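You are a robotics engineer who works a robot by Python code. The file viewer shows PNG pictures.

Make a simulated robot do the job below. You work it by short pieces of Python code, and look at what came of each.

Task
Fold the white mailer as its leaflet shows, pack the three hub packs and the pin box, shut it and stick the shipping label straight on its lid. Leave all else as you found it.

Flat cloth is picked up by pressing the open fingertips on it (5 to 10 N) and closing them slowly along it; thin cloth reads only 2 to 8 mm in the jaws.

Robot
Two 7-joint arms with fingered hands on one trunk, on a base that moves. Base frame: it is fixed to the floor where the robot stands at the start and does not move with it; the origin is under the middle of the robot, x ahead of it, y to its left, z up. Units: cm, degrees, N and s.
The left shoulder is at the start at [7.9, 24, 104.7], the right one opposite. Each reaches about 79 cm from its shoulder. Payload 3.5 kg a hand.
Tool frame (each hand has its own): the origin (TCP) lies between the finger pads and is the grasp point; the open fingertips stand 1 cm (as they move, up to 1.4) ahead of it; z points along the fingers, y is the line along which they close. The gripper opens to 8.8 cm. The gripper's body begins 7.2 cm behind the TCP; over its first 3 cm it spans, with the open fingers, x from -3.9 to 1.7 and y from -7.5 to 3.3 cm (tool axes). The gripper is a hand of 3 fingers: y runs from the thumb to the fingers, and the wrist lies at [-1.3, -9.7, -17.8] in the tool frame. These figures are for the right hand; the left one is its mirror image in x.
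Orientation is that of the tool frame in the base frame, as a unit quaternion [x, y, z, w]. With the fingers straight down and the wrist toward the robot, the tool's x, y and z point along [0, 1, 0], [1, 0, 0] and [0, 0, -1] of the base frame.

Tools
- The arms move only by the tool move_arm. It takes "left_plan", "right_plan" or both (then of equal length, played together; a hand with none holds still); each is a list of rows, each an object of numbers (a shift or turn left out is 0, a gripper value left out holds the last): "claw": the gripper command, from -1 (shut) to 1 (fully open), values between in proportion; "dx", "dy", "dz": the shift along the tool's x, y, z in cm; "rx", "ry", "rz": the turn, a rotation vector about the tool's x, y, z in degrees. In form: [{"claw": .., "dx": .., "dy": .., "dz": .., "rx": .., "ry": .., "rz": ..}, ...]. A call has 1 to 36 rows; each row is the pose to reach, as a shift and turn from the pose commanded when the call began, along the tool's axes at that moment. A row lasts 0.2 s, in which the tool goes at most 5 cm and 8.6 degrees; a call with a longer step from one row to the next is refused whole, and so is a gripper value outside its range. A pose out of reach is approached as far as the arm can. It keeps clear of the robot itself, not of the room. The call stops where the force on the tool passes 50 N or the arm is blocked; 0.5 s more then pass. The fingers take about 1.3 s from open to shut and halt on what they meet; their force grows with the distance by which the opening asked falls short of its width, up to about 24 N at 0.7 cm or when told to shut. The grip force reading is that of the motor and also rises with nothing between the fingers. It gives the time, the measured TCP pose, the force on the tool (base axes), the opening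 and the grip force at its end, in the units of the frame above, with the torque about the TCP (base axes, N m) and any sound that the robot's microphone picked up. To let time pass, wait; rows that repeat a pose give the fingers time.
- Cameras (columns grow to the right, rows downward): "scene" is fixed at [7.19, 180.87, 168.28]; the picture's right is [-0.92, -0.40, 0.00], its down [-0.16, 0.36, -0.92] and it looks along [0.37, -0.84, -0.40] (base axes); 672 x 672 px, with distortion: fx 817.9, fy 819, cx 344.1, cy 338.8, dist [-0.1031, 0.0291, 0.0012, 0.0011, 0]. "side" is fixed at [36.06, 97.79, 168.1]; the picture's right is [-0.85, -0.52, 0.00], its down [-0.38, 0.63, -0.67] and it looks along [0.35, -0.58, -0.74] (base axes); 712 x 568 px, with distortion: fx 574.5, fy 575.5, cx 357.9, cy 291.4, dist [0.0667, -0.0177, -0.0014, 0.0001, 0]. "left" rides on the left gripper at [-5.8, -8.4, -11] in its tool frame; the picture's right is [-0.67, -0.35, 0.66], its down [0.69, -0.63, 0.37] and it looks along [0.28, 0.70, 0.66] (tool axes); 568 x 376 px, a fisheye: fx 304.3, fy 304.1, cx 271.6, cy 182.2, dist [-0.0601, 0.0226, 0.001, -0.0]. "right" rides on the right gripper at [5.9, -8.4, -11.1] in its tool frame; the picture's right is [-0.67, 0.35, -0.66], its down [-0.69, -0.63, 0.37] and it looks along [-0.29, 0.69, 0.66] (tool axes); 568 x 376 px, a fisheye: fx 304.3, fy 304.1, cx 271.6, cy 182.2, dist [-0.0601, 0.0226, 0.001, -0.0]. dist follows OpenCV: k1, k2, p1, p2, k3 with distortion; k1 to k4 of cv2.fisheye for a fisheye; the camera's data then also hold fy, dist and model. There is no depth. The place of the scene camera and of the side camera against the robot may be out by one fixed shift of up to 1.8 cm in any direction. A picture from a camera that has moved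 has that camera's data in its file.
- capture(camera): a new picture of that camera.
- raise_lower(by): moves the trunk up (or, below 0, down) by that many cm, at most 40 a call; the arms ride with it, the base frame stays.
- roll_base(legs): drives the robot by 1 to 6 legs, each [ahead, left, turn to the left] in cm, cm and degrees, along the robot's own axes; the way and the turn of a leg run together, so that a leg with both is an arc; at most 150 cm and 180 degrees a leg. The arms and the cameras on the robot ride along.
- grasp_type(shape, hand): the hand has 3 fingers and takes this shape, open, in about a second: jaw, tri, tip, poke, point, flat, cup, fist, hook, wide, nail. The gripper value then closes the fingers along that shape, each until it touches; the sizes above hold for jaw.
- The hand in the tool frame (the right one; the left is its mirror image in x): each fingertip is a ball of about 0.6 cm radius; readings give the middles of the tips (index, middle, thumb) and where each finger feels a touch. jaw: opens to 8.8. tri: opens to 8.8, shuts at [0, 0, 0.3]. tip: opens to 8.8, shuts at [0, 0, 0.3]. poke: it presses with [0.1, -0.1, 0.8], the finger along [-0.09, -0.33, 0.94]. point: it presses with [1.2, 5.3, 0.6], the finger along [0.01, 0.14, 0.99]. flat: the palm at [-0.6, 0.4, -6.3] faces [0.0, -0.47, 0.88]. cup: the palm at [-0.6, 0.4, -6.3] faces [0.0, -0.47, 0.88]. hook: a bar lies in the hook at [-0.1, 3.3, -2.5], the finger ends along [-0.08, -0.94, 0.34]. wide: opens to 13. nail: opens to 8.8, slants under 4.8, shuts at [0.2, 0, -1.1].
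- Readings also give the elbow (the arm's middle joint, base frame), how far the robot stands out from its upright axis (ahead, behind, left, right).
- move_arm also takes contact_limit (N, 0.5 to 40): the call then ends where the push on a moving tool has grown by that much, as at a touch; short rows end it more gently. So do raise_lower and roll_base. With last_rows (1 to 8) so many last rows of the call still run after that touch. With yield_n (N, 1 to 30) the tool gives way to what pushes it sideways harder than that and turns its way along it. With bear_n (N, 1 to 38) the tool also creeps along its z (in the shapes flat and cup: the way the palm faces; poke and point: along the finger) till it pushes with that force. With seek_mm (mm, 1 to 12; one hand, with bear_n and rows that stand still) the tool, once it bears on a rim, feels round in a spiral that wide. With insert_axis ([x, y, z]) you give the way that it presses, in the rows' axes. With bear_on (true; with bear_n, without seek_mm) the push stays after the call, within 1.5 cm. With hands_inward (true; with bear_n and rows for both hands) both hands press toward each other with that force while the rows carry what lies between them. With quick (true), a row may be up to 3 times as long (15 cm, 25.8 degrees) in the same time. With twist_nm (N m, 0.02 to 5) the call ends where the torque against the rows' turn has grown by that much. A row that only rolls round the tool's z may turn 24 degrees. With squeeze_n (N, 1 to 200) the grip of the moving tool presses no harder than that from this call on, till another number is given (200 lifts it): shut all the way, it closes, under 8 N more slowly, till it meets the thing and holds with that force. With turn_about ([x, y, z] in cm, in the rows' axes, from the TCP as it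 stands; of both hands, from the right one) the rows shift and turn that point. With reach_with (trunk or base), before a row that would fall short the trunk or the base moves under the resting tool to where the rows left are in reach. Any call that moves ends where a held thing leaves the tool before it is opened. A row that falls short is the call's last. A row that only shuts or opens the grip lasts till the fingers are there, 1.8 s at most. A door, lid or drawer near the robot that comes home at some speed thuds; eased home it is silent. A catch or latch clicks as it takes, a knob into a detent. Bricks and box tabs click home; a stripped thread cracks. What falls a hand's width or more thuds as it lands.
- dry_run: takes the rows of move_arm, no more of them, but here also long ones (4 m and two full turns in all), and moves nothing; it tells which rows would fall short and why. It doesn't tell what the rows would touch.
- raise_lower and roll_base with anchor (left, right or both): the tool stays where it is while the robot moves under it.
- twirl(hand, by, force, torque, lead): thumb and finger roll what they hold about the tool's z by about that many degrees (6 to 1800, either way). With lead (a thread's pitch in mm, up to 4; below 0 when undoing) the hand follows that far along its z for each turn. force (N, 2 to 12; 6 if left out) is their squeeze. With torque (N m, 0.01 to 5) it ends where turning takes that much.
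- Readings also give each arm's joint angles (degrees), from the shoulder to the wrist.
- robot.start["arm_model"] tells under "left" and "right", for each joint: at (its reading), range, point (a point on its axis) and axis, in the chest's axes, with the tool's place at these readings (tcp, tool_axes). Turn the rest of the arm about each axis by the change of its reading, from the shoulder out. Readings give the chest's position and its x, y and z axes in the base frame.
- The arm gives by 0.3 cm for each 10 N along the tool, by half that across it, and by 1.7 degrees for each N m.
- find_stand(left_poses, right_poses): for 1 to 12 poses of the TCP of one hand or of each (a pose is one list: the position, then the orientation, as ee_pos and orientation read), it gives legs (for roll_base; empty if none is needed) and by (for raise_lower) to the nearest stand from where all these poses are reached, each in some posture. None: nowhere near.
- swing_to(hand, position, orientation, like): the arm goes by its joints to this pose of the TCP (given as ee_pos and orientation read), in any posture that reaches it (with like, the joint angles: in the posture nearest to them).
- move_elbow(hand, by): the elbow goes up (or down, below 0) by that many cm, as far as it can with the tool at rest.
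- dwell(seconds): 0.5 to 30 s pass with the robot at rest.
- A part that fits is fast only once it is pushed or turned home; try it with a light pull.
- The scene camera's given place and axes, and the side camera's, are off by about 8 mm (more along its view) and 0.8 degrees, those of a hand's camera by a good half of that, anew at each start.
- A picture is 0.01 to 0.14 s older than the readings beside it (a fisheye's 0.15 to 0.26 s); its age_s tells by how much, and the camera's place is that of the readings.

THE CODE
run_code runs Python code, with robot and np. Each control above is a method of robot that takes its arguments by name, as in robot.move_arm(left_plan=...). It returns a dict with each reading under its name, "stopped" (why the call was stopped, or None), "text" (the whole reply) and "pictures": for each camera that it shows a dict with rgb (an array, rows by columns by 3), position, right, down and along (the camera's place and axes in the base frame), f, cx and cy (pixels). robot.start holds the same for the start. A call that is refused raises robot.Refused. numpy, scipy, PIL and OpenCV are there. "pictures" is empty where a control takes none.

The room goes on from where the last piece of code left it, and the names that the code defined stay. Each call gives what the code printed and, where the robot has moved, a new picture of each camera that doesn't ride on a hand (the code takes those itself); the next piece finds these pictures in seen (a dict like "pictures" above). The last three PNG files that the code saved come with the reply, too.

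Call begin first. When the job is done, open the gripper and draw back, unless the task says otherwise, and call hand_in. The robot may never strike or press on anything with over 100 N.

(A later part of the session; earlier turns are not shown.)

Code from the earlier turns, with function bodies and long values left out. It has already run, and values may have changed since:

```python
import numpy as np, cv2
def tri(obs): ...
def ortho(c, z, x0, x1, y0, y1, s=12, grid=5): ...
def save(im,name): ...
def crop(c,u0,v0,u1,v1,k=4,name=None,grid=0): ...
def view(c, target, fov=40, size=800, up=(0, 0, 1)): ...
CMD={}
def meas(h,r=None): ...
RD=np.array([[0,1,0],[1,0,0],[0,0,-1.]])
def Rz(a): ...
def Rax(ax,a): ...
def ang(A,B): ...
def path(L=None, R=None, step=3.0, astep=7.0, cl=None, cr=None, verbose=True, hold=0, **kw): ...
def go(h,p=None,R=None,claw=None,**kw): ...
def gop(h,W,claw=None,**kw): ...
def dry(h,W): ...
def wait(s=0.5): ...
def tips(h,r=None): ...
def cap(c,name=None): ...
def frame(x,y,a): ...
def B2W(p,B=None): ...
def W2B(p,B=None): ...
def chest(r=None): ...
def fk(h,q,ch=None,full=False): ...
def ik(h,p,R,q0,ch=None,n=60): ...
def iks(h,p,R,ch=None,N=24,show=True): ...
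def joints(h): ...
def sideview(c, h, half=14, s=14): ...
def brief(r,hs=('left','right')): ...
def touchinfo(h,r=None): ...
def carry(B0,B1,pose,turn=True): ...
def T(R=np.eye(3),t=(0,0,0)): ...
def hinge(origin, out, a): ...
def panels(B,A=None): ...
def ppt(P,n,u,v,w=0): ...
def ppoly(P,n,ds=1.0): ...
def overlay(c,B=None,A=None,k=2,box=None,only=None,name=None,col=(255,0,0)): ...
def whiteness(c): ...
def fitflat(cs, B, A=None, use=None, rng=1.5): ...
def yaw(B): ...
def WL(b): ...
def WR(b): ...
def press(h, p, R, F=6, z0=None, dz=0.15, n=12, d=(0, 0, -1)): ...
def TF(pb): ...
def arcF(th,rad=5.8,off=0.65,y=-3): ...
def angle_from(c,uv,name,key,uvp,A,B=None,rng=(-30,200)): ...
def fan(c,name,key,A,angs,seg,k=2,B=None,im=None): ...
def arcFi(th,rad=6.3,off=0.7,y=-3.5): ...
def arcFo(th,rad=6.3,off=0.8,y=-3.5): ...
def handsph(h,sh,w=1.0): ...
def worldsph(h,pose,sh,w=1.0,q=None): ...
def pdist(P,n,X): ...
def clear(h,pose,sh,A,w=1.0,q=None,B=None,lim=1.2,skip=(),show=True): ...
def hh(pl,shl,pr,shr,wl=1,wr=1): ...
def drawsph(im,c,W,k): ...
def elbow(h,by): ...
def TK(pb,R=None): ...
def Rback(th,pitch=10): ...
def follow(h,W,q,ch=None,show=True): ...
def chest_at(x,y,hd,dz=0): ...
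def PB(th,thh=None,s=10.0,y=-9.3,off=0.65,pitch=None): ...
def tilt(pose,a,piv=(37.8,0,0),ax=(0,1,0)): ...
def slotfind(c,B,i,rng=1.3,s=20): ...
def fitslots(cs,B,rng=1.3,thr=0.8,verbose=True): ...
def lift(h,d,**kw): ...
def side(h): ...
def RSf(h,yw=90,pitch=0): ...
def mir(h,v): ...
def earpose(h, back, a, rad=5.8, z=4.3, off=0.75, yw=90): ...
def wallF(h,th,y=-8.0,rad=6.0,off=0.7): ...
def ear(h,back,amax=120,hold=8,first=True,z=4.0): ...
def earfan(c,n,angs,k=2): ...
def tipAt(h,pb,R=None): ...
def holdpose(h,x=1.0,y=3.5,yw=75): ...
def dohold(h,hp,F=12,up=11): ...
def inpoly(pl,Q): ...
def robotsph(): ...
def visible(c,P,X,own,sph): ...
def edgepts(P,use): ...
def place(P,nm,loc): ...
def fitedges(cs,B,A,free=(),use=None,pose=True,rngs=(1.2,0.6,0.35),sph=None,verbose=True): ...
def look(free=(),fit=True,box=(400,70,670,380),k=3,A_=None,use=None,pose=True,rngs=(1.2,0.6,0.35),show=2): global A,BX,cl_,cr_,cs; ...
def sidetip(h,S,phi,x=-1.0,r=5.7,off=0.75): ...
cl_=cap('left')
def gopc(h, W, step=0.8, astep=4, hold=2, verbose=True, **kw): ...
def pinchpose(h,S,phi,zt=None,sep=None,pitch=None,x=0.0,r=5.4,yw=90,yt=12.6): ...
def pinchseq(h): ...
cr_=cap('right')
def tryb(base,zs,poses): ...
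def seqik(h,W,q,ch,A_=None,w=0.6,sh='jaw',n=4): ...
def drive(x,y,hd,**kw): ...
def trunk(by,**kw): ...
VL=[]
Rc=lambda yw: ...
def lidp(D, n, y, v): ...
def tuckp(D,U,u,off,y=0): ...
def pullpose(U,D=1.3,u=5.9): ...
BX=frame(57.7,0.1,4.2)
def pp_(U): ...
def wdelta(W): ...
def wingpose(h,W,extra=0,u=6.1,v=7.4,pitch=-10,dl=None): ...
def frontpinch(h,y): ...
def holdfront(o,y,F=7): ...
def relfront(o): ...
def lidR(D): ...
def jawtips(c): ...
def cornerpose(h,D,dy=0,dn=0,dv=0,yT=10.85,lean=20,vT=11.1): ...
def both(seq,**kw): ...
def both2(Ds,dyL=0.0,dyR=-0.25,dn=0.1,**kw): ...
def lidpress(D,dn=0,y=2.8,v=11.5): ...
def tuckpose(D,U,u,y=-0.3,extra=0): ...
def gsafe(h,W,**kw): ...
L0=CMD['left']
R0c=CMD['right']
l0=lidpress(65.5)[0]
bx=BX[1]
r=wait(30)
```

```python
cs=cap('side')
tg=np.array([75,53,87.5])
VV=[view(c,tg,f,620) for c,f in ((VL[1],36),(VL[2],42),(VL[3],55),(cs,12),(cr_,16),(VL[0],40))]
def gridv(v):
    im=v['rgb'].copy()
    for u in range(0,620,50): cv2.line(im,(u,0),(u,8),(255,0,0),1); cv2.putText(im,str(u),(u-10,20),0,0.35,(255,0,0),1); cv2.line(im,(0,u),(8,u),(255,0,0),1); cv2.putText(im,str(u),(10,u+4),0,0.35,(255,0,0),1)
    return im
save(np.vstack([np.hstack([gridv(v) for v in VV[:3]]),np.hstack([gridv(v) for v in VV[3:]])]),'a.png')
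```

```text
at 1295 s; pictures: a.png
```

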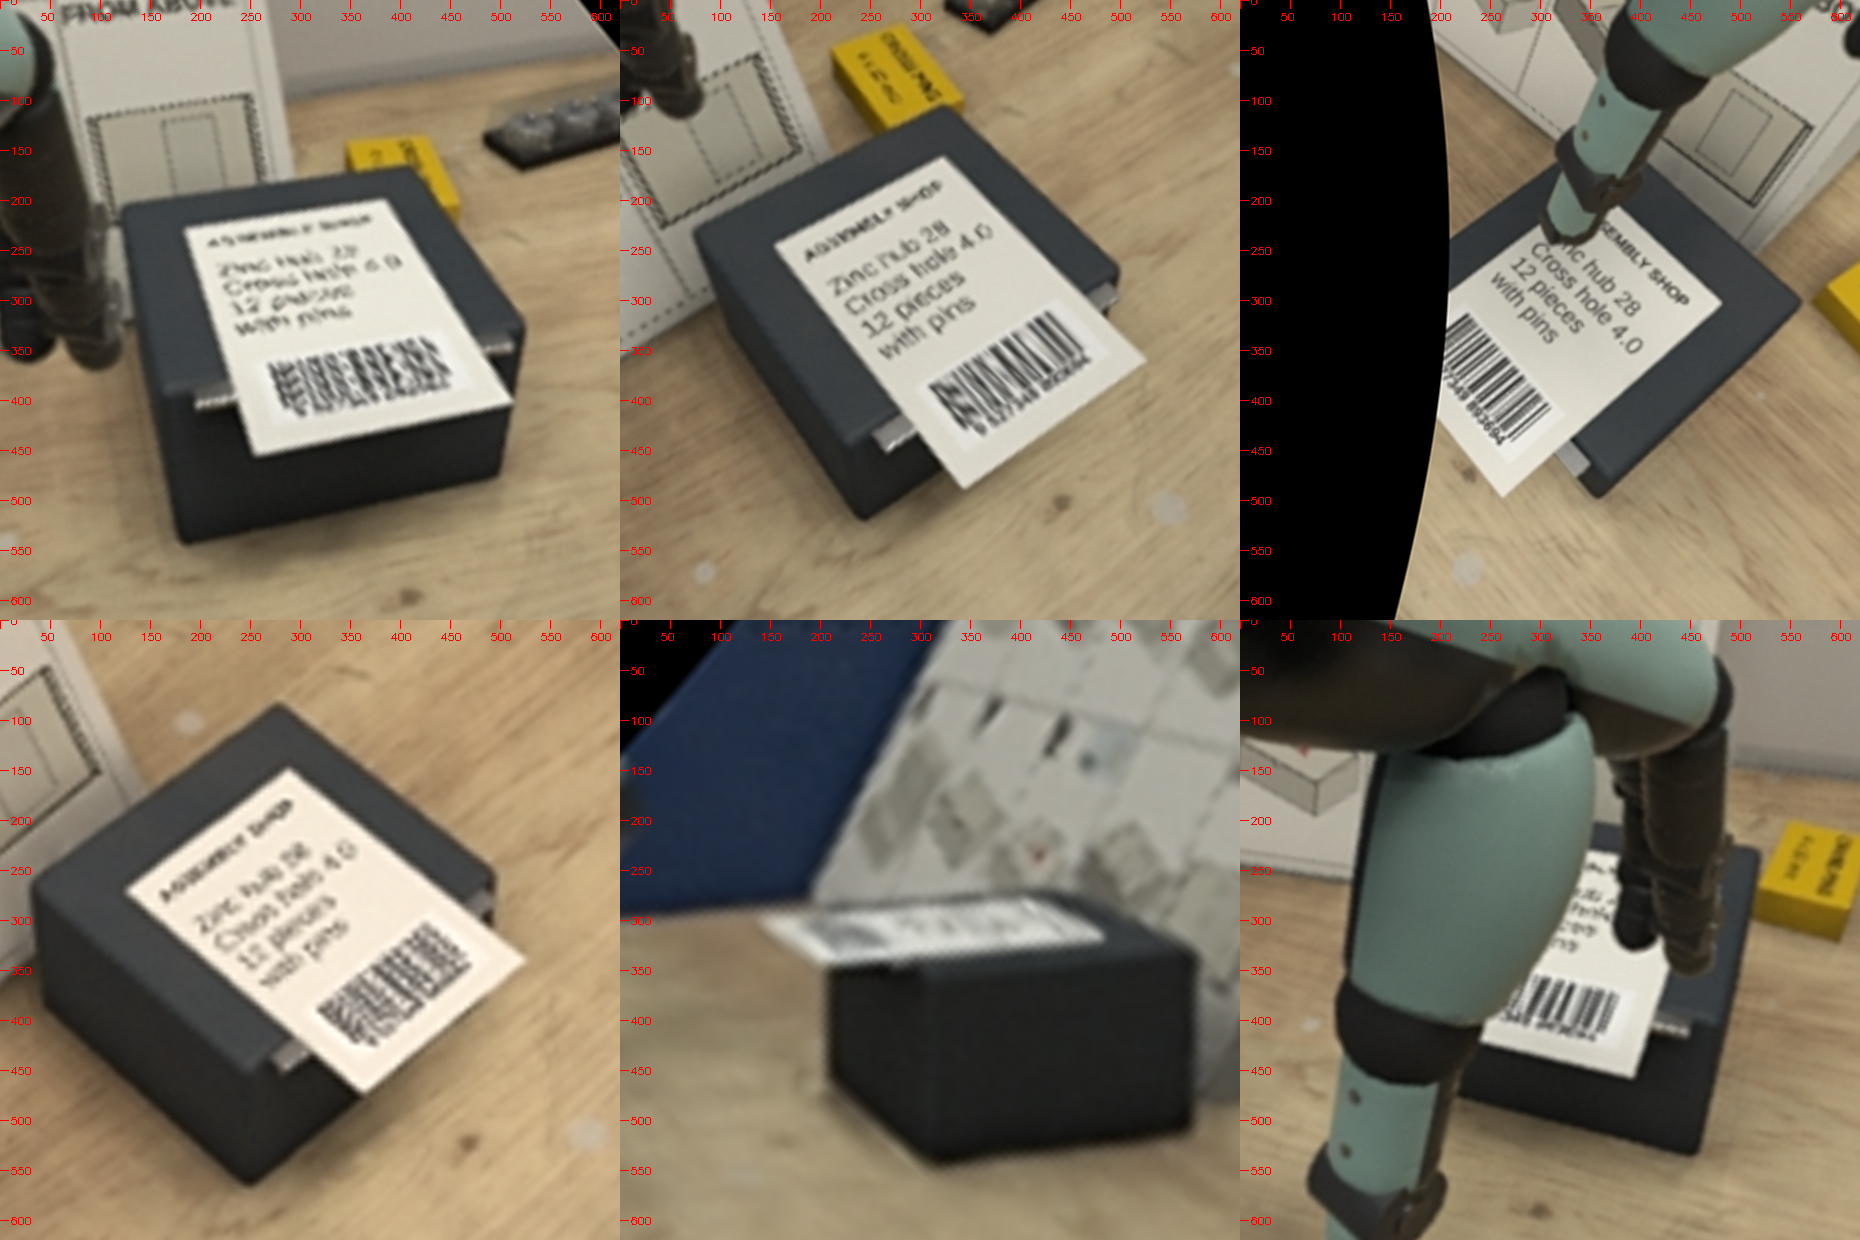

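```python
obs={'FL':[(0,(184,228)),(1,(154,245)),(3,(126,270))],
 'FR':[(0,(388,199)),(1,(324,156)),(2,(482,304)),(3,(290,148))],
 'NR':[(0,(516,403)),(1,(528,360)),(2,(262,497)),(3,(528,341)),(4,(205,346)),(5,(394,459))],
 'NL':[(0,(254,457)),(1,(344,490)),(3,(365,475)),(4,(138,296))],
 'barL':[(0,(197,408)),(1,(267,451)),(3,(281,452))],
 'barR':[(0,(513,349)),(1,(498,298)),(2,(339,478)),(5,(448,416))],
 'dTopNL':[(0,(163,392)),(1,(230,444)),(3,(248,449))],
 'dBotNL':[(0,(183,545)),(1,(243,521)),(3,(250,567))],
 'dTopFR':[(0,(412,167)),(1,(326,104)),(2,(561,300)),(3,(281,82))]}
LB={}
for k,o in obs.items():
    p,res=tri([(VV[i],uv) for i,uv in o]); LB[k]=p; print(k,p.round(2),res)
for a,b in (('NL','FL'),('NR','FR'),('NR','NL'),('FR','FL')):
    d=LB[b]-LB[a]; print(a,b,round(np.linalg.norm(d),2),round(np.degrees(np.arctan2(d[1],d[0])),1))
save(np.hstack([view(VL[2],[89,54,85],40,800)['rgb'],view(VL[4],[89,52,85],50,800)['rgb']]),'a.png')
```

```text
FL [80.8  55.74 87.63] [0.06, 0.16, 0.17]
FR [79.99 48.17 87.83] [0.06, 0.16, 0.09, 0.19]
NR [68.73 48.98 87.58] [0.08, 0.19, 0.2, 0.19, 0.2, 0.16]
NL [69.24 56.69 87.76] [0.04, 0.15, 0.21, 0.13]
barL [72.05 57.54 87.14] [0.09, 0.2, 0.19]
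barR [71.1  47.59 87.35] [0.11, 0.09, 0.08, 0.14]
dTopNL [72.86 58.32 87.34] [0.07, 0.16, 0.14]
dBotNL [72.96 58.32 80.04] [0.11, 0.14, 0.14]
dTopFR [82.45 45.99 87.53] [0.07, 0.18, 0.04, 0.12]
NL FL 11.59 -4.7
NR FR 11.29 -4.1
NR NL 7.73 86.2
FR FL 7.62 83.9
at 1295 s; pictures: a.png
```

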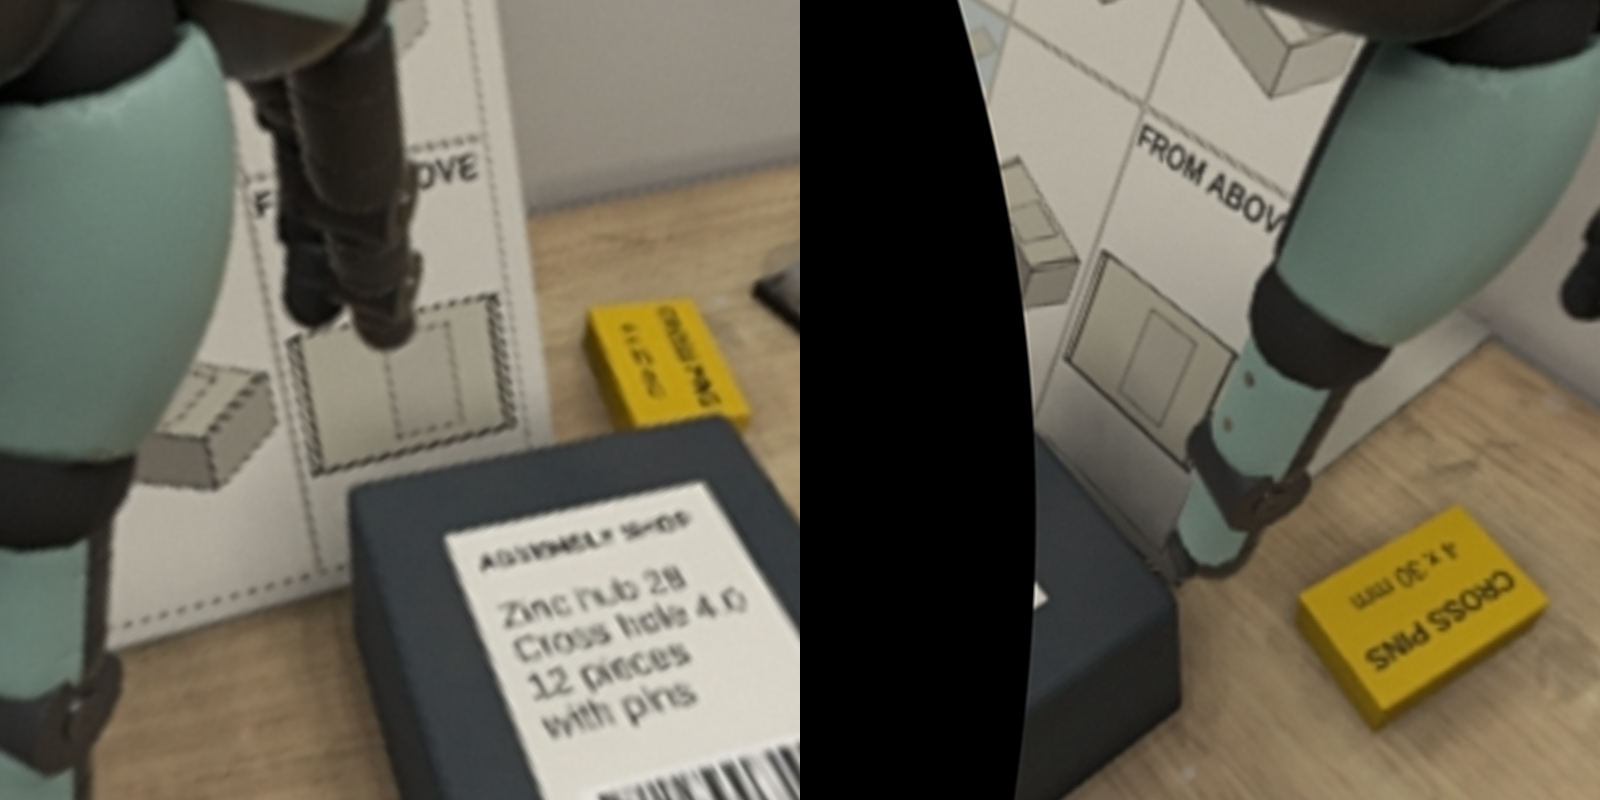

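```python
h='left'
gop(h,[((52,30,101),Rz(-45)@RD)],claw=1,squeeze_n=200,verbose=False)
go('right',(46,-30,100),Rz(55)@RD,verbose=False)
drive(15,32,0)
print(meas('left')[0],meas('right')[0])
Wq=[((74,66,103),Rz(-15)@Rax([0,1,0],-15)@RD),((80,72,101),Rz(-25)@Rax([0,1,0],-15)@RD)]
seqik(h,[CMD[h]]+Wq,joints(h),chest())
```

```text
base [14.91, 30.8, 0.4] None None L [63.17, 58.75, 101.0] R [55.32, -0.65, 100.15]
[ 63.17  58.75 101.  ] [ 55.32  -0.65 100.15]
[ 63.2  58.8 101. ] [ 68.  94. -46. 114. 125. -67.   9.] e 0.0 mg 30 elb [ 34.  83. 116.] hand 44.4 SL arm 49.2 SL
[ 74.  66. 103.] [ 64.  90. -44. 103.  95. -53.  35.] e 0.0 mg 41 elb [ 35.  82. 115.] hand 53.9 SL arm 49.2 SL
[ 80.  72. 101.] [ 61.  73. -29.  72. 113. -65.  -3.] e 0.0 mg 51 elb [ 40.  80. 109.] hand 60.8 SL arm 49.2 SL
at 1303 s; pictures: scene, side
```

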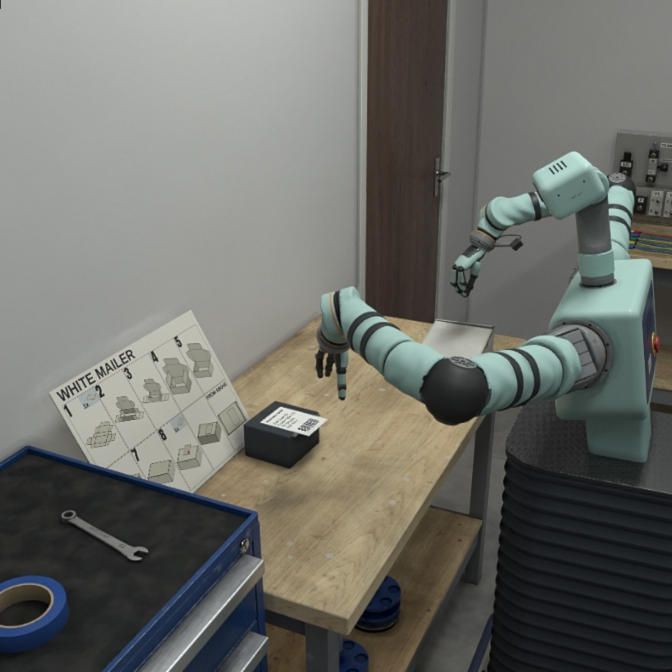

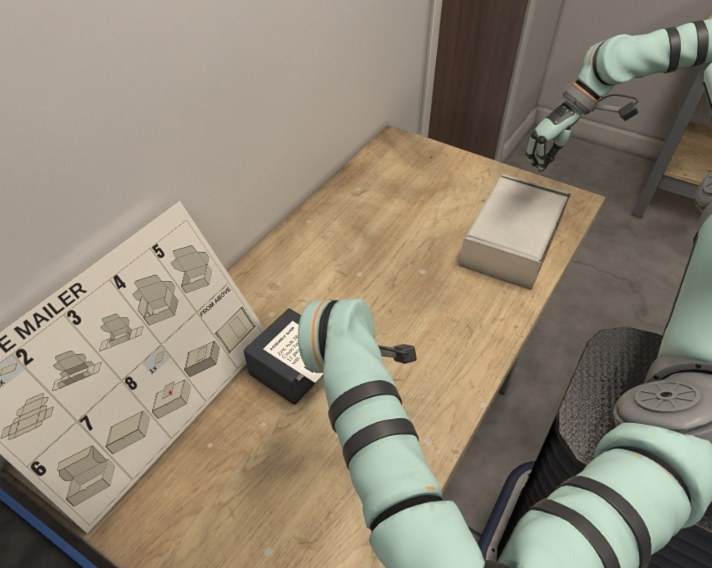

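```python
VF=[]
for p,R in [((80,68,100),Rz(-25)@Rax([0,1,0],-15)@RD),((86,66,97),Rz(-30)@Rax([0,1,0],-12)@RD)]:
    go(h,p,R,hold=3,step=2); VF.append(cap(h))
save(np.hstack([c['rgb'] for c in VF]),'a.png')
save(np.hstack([view(VF[0],[90,57,85],55,900)['rgb'],view(VF[1],[90,54,85],55,900)['rgb']]),'b.png')
```

```text
t=1305.7
 left p=[79.93, 68.01, 99.84] F=[0.31, 0.59, -0.05] w=8.22 err=[-0.07  0.01 -0.16] 0.3° elb=[ 39  80 112] q=[ 68  79 -47  80 113 -53   2]
t=1307.2
 left p=[86.08, 66.11, 96.83] F=[0.17, -0.23, 0.08] w=8.22 err=[ 0.08  0.11 -0.17] 0.2° elb=[ 46  74 109] q=[ 76  61 -47  54 117 -62 -13]
at 1307 s; pictures: scene, side, a.png, b.png
```

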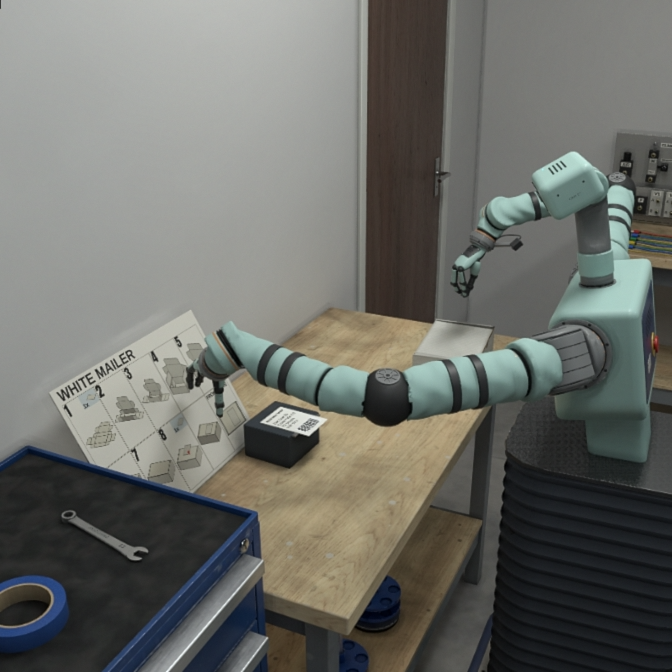

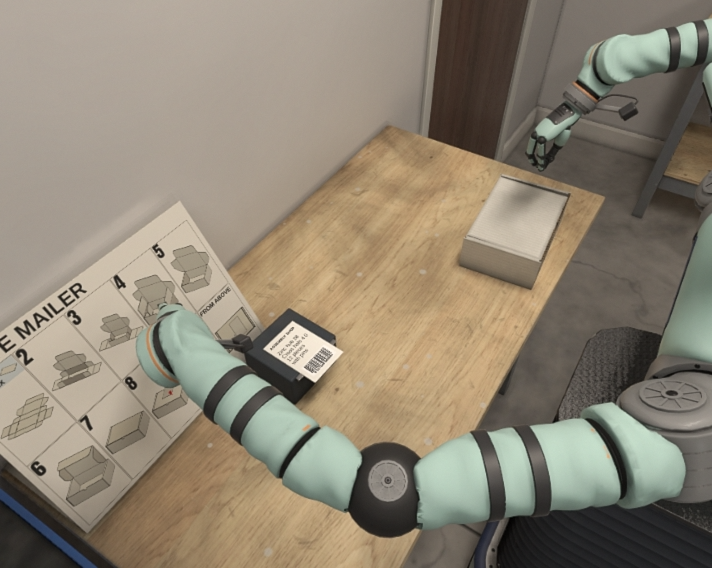

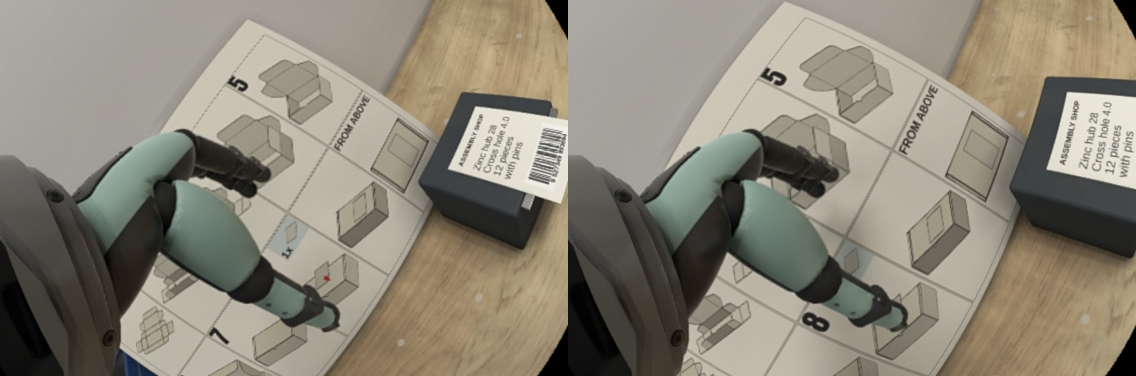

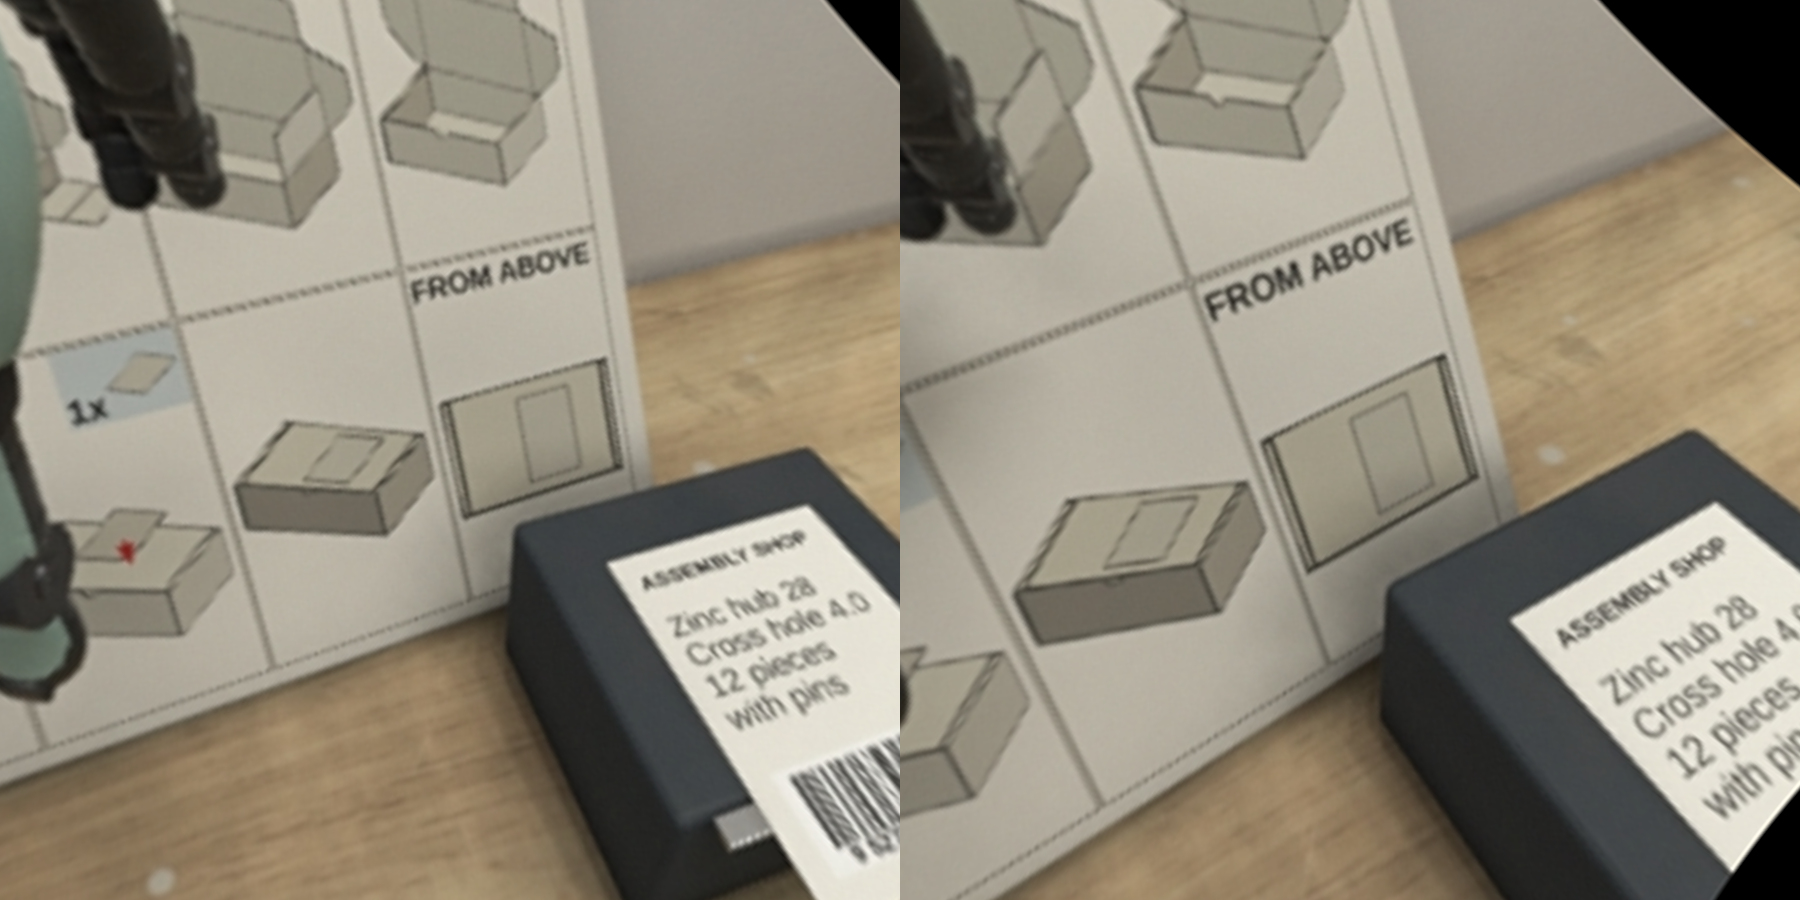

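```python
for bxp,lb in [([(1262,441),(1445,354),(1478,477),(1310,572)],[(1351,416),(1408,391),(1434,486),(1379,515)]),([(441,403),(606,357),(623,468),(464,519)],[(516,397),(567,384),(582,469),(532,484)])]:
    H=cv2.getPerspectiveTransform(np.float32(bxp),np.float32([(7.83,11.98),(7.83,-11.98),(-7.83,-11.98),(-7.83,11.98)]))
    q=cv2.perspectiveTransform(np.float32([lb]),H)[0]; print(q.round(2).tolist(),q.mean(0).round(2))
LC=np.mean([LB[k] for k in ('FL','FR','NL','NR')],0); LY=-4.6; print(LC)
def RU(yw,tilt=0): return Rz(yw)@Rax([0,1,0],tilt)@np.array([[0,0,1],[-1,0,0],[0,-1,0.]])   # thumb on top, fingers forward
print(np.linalg.det(RU(0)),RU(0)[:,1],RU(0)[:,2])
gp=LC+Rz(LY)@np.array([-5.7+0.7,0,0])
for b in [(14.91,30.8,0.4),(8,30,0),(4,22,0)]:
    print(b); iks('left',gp,RU(LY),chest_at(*b,0),N=30)
pp=B2W([-5.1,-2.1,10.5])
for b in [(0,-22,0),(-5,-15,0),(-5,-25,5)]:
    print('place',b); iks('left',pp,RU(yaw(BX),13),chest_at(*b,0),N=30)
```

```text
[[6.079999923706055, 1.6100000143051147], [5.800000190734863, -6.010000228881836], [-6.03000020980835, -5.809999942779541], [-5.860000133514404, 2.049999952316284]] [-0.   -2.04]
[[5.929999828338623, 1.7999999523162842], [5.730000019073486, -5.679999828338623], [-6.179999828338623, -5.829999923706055], [-6.070000171661377, 1.7300000190734863]] [-0.15 -2.  ]
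[74.68911686 52.39578054 87.69882143]
1.0 [ 0.  0. -1.] [1. 0. 0.]
(14.91, 30.8, 0.4)
[  25.   38.  -23.  125.   37.  -88. -113.] margin 19 elbow [33. 72. 87.] wrist [52. 53. 97.]
[ 52.  66. -61. 126.  36. -78. -78.] margin 18 elbow [ 40.  79. 102.] wrist [52. 53. 97.]
[  86.   70. -102.  127.   30.  -72.  -53.] margin 17 elbow [ 44.  76. 112.] wrist [52. 53. 97.]
[ 19.   0.   1. 125. 153.  94. -29.] margin 11 elbow [29. 54. 81.] wrist [52. 53. 97.]
(8, 30, 0)
[  35.   40.  -24.  110.   39.  -80. -117.] margin 34 elbow [31. 71. 90.] wrist [52. 53. 97.]
[ 62.  64. -67. 112.  37. -66. -83.] margin 32 elbow [ 36.  76. 104.] wrist [52. 53. 97.]
[  89.   66. -102.  112.   32.  -58.  -61.] margin 32 elbow [ 39.  74. 113.] wrist [52. 53. 97.]
[ 30.  -4.  11. 110. 154.  89. -35.] margin 10 elbow [27. 51. 82.] wrist [52. 53. 97.]
(4, 22, 0)
[  38.   52.  -26.   99.   46.  -63. -126.] margin 45 elbow [27. 67. 95.] wrist [52. 53. 97.]
[ 68.  72. -76. 100.  37. -44. -92.] margin 44 elbow [ 31.  70. 108.] wrist [52. 53. 97.]
[  89.   72. -105.  100.   27.  -38.  -71.] margin 42 elbow [ 33.  68. 114.] wrist [52. 53. 97.]
[ 45. -10.  40.  99. 156.  88. -61.] margin 8 elbow [29. 39. 86.] wrist [52. 53. 97.]
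[100. -19. 120. 100.   2. -77. 111.] margin 4 elbow [ 38.  29. 105.] wrist [52. 53. 97.]
place (0, -22, 0)
[ 28.  -2.  -4. 129. 117. 135. -41.] margin 15 elbow [19. -1. 82.] wrist [ 37.  -5. 104.]
[  30.    8.  -10.  129.   48. -138. -106.] margin 15 elbow [20.  4. 83.] wrist [ 37.  -5. 104.]
[  54.   56.  -48.  131.   69. -114.  -65.] margin 13 elbow [ 28.  22. 100.] wrist [ 37.  -5. 104.]
[ 95.  67. -97. 131.  65. -86. -50.] margin 13 elbow [ 32.  21. 115.] wrist [ 37.  -5. 104.]
place (-5, -15, 0)
[  58.   37.  -45.  115.   66. -122.  -69.] margin 29 elbow [27. 21. 95.] wrist [ 37.  -5. 104.]
[  40.    5.  -17.  114.   41. -131. -102.] margin 28 elbow [20.  8. 85.] wrist [ 37.  -5. 104.]
[ 38.  -3. -12. 114. 119. 128. -25.] margin 20 elbow [18.  4. 84.] wrist [ 37.  -5. 104.]
[ 126.   41. -128.  115.   67.  -60.  -39.] margin 19 elbow [ 31.  14. 125.] wrist [ 37.  -5. 104.]
[ 105.   51. -102.  116. -156.   82.   85.] margin 8 elbow [ 31.  20. 117.] wrist [ 37.  -5. 104.]
place (-5, -25, 5)
[  40.   19.  -15.  115.   52. -123. -107.] margin 29 elbow [18.  8. 86.] wrist [ 37.  -5. 104.]
[  59.   52.  -49.  116.   66. -101.  -82.] margin 28 elbow [ 22.  19. 100.] wrist [ 37.  -5. 104.]
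[ 112.   58. -116.  116.   61.  -62.  -58.] margin 28 elbow [ 26.  16. 121.] wrist [ 37.  -5. 104.]
[ 37.  -3.   1. 114. 128. 124. -37.] margin 20 elbow [16. -3. 84.] wrist [ 37.  -5. 104.]
[  91.   62.  -89.  116. -158.   77.   68.] margin 6 elbow [ 24.  19. 113.] wrist [ 37.  -5. 104.]
at 1307 s; pictures: none, as the robot has not moved
```

```python
gop(h,[((80,64,102),Rz(-35)@Rax([0,1,0],-12)@RD),((72,60,102),Rz(-50)@Rax([0,1,0],-10)@RD)],claw=-0.3,verbose=False)
drive(4,23,0)
R_a=Rax([0,1,0],-30)@Rz(-80)@RD; R_b=Rax([0,1,0],-65)@Rz(-120)@RD
Wq=[((60,52,102),R_a),((61,53,98),R_b),((62,53.4,93),RU(LY)),(gp+Rz(LY)@[-4,0,0],RU(LY)),(gp,RU(LY))]
print([round(ang(a[1],b[1])) for a,b in zip([CMD[h]]+Wq,Wq)])
seqik(h,[CMD[h]]+Wq,joints(h),chest(),n=8)
dry(h,Wq);
```

```text
base [4.11, 23.25, 0.6] None None L [61.02, 51.9, 101.73] R [44.53, -8.5, 100.14]
[40, 53, 66, 0, 0]
[ 61.   51.9 101.7] [ 65.  80. -37.  93. 128. -70.  -6.] e 0.0 mg 36 elb [ 28.  73. 111.] hand 38.2 SL arm 49.2 SL
[ 60.  52. 102.] [ 48.  67.  -8. 101. 119. -86. -33.] e 0.0 mg 43 elb [ 28.  72. 103.] hand 37.9 SL arm 49.4 SL
[61. 53. 98.] [ 34.  61.  -1. 111. 102. -79. -85.] e 0.0 mg 33 elb [24. 72. 98.] hand 36.4 RL arm 49.7 SL
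[62.  53.4 93. ] [  35.   70.  -29.  122.   51.  -69. -106.] e 0.0 mg 22 elb [ 23.  73. 101.] hand 39.0 SL arm 40.4 SL
[65.7 53.1 87.7] [ 49.  71. -53. 110.  39. -55. -98.] e 0.0 mg 34 elb [ 27.  72. 103.] hand 37.6 SL arm 38.4 RL
[69.7 52.8 87.7] [ 63.  69. -67. 101.  39. -49. -96.] e 0.0 mg 43 elb [ 31.  71. 106.] hand 36.9 RL arm 37.8 RL
every row is in reach
left fingertips at the last pose, as now bent (base frame): [[70.1, 53.4, 85.8], [70.0, 52.0, 85.8], [69.9, 52.9, 90.1]]
at 1311 s; pictures: scene, side
```

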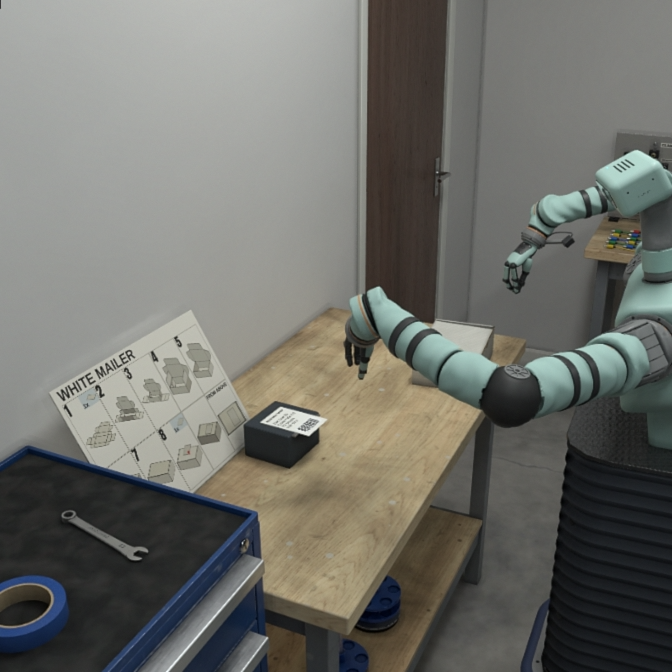

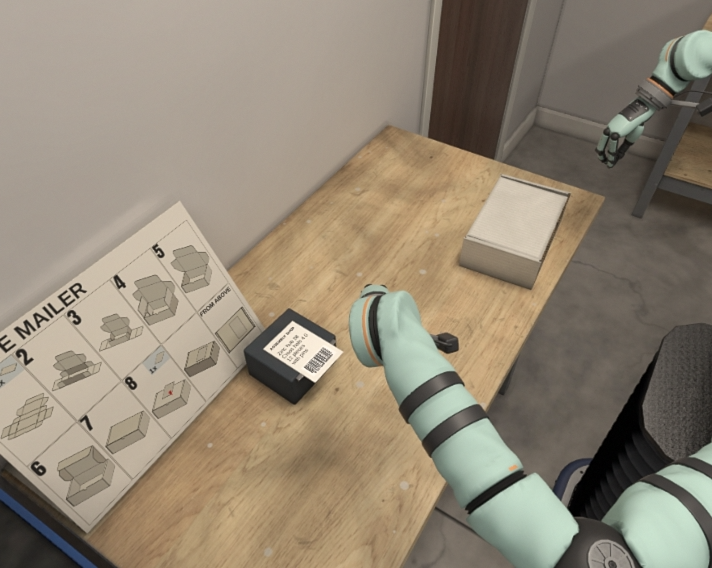

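```python
gop(h,Wq[:3],step=2,astep=5,hold=2); c1=cap(h)
go(h,gp+Rz(LY)@[-3.7,0,0],RU(LY),step=1.5,hold=3); c2=cap(h); print(tips(h).round(2))
cs=cap('side'); sc=cap('scene')
save(np.hstack([c1['rgb'],c2['rgb']]),'a.png')
save(np.hstack([ortho(c,87.7,64,84,44,60,36,2) for c in (c1,c2)]),'b.png')
crop(sc,230,380,400,480,6,'c.png');
```

```text
t=1318.2
 left p=[61.91, 53.56, 93.08] F=[0.17, -0.16, -0.15] w=3.12 err=[-0.09  0.16  0.08] 0.2° elb=[ 24  74 104] q=[  40   76  -36  122   50  -65 -102]
t=1319.9
 left p=[65.96, 53.1, 87.83] F=[-0.15, 0.1, -0.47] w=3.12 err=[-0.06  0.01  0.13] 0.3° elb=[ 26  72 100] q=[  42   66  -41  110   42  -59 -107]
[[66.3  53.58 85.7 ]
 [66.18 52.25 85.7 ]
 [66.16 53.1  90.02]]
at 1320 s; pictures: scene, side, a.png, b.png, c.png
```

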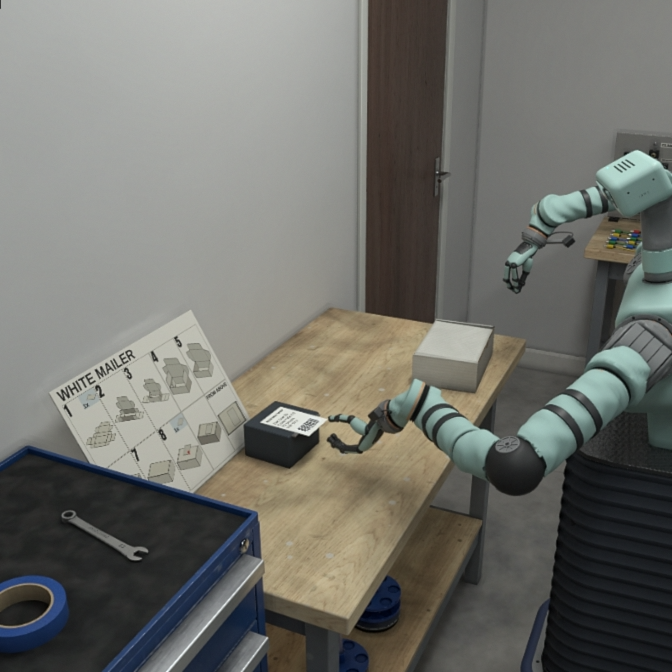

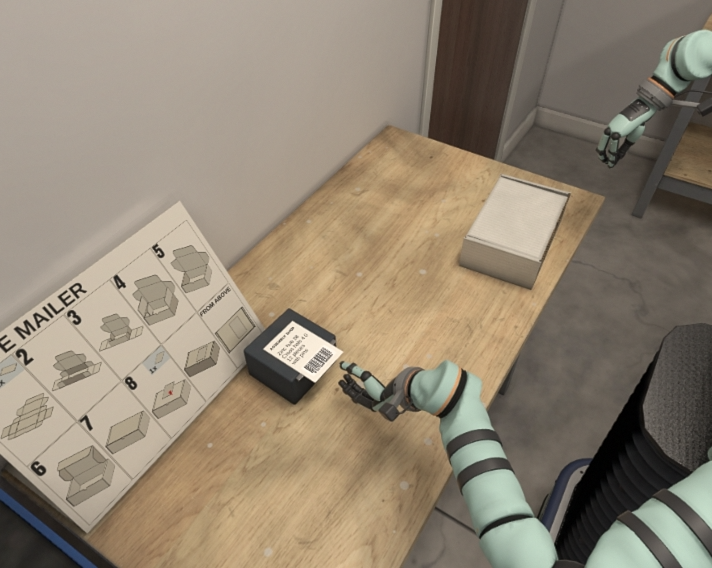

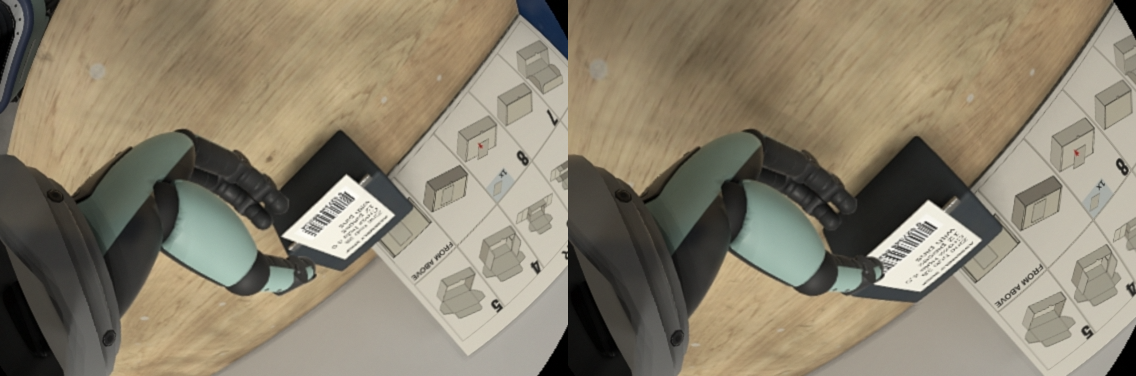

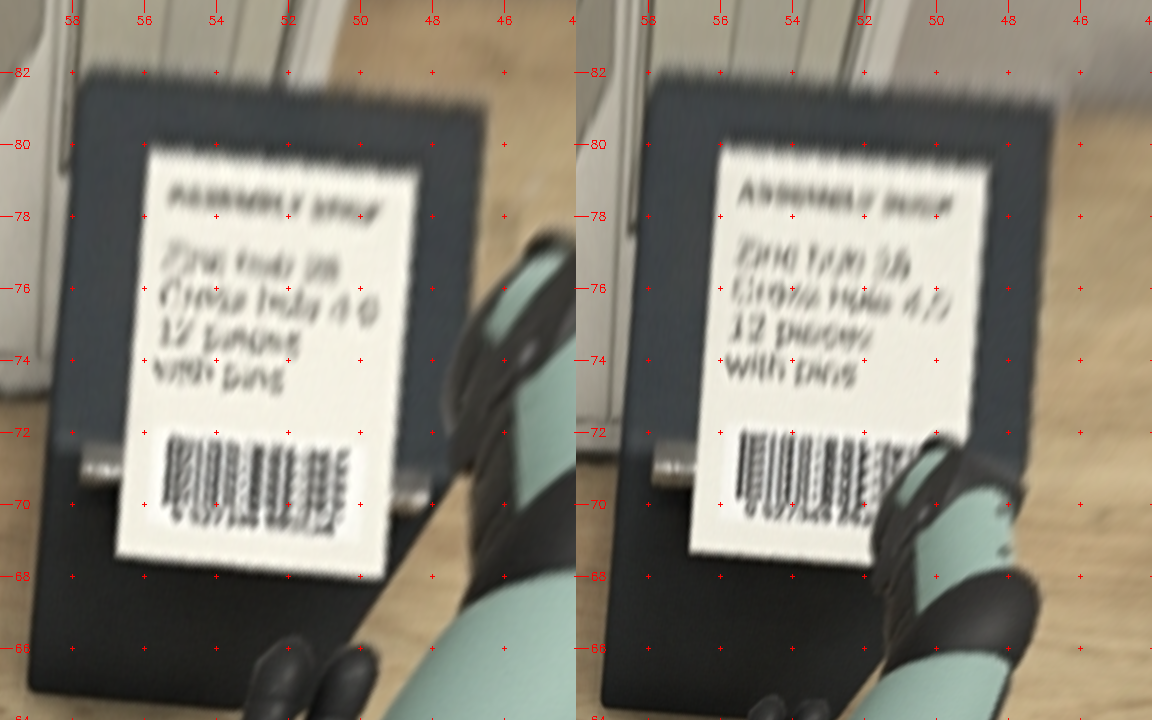

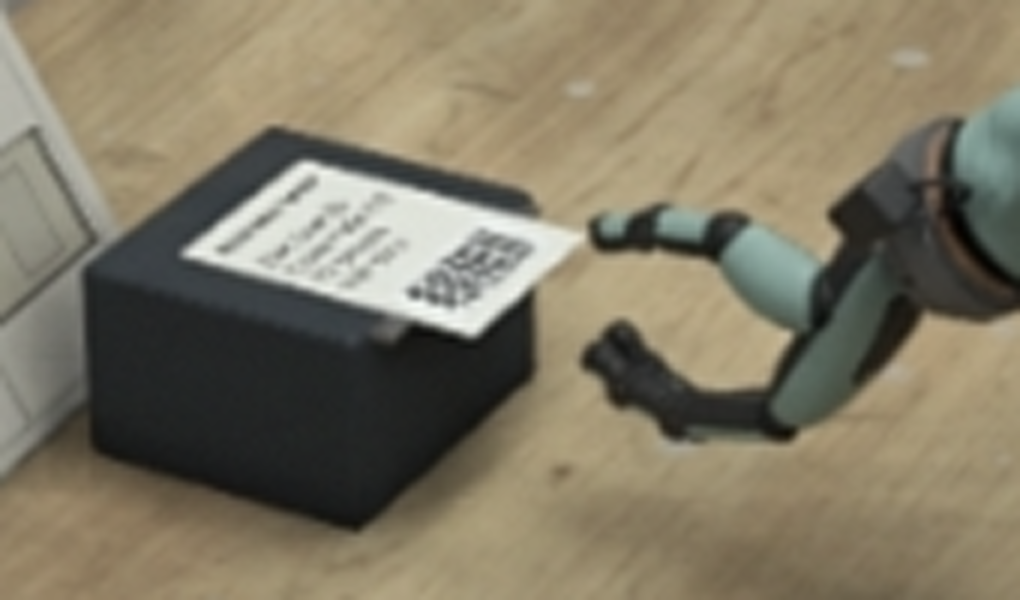

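```python
e=meas(h)[0]-CMD[h][0]
g=np.array([69.4,52.85,87.55])
r=go(h,g-e,RU(LY),step=0.8,hold=2,contact_limit=3); print(tips(h).round(2))
r=go(h,claw=-0.75,hold=3,squeeze_n=12); c1=cap(h); print(tips(h).round(2))
r=go(h,claw=-1,hold=6,squeeze_n=12); print(r['left_finger_force'],r['left_mean force'],r['left_moment'],tips(h).round(2)); c2=cap(h)
save(np.hstack([view(c,g+[1.5,0,0],55,800)['rgb'] for c in (c1,c2)]),'a.png')
crop(cap('scene'),230,380,400,480,6,'c.png');
```

```text
t=1322.1
 left p=[69.59, 53.03, 87.45] F=[0.22, -0.01, 0.03] w=3.12 err=[0.13 0.19 0.03] 0.2° elb=[ 28  70 100] q=[  47   62  -44  101   44  -56 -112]
[[69.94 53.51 85.32]
 [69.81 52.18 85.32]
 [69.79 53.02 89.64]]
t=1323.7
 left p=[69.59, 53.04, 87.45] F=[-0.05, 0.13, 0.1] w=1.13 err=[0.13 0.2  0.03] 0.2° elb=[ 28  70 100] q=[  47   62  -44  101   44  -56 -112]
[[69.99 53.45 86.4 ]
 [69.84 52.16 86.29]
 [69.83 53.05 88.66]]
t=1325.6
 left p=[69.59, 53.04, 87.46] F=[0.02, 0.03, 0.12] w=0.0 err=[0.13 0.2  0.04] 0.2° elb=[ 28  70 100] q=[  47   62  -44  101   44  -56 -112]
  left_touch: [[-0.53, 0.16, 0.19], [0.87, -0.04, 0.3], [0.0, -0.03, 0.31]]
12.0 [0.02, 0.03, 0.12] [0.04, 0.0, -0.01] [[69.84 53.5  87.12]
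 [69.77 52.16 87.02]
 [69.8  53.03 87.92]]
at 1326 s; pictures: scene, side, a.png, c.png
```

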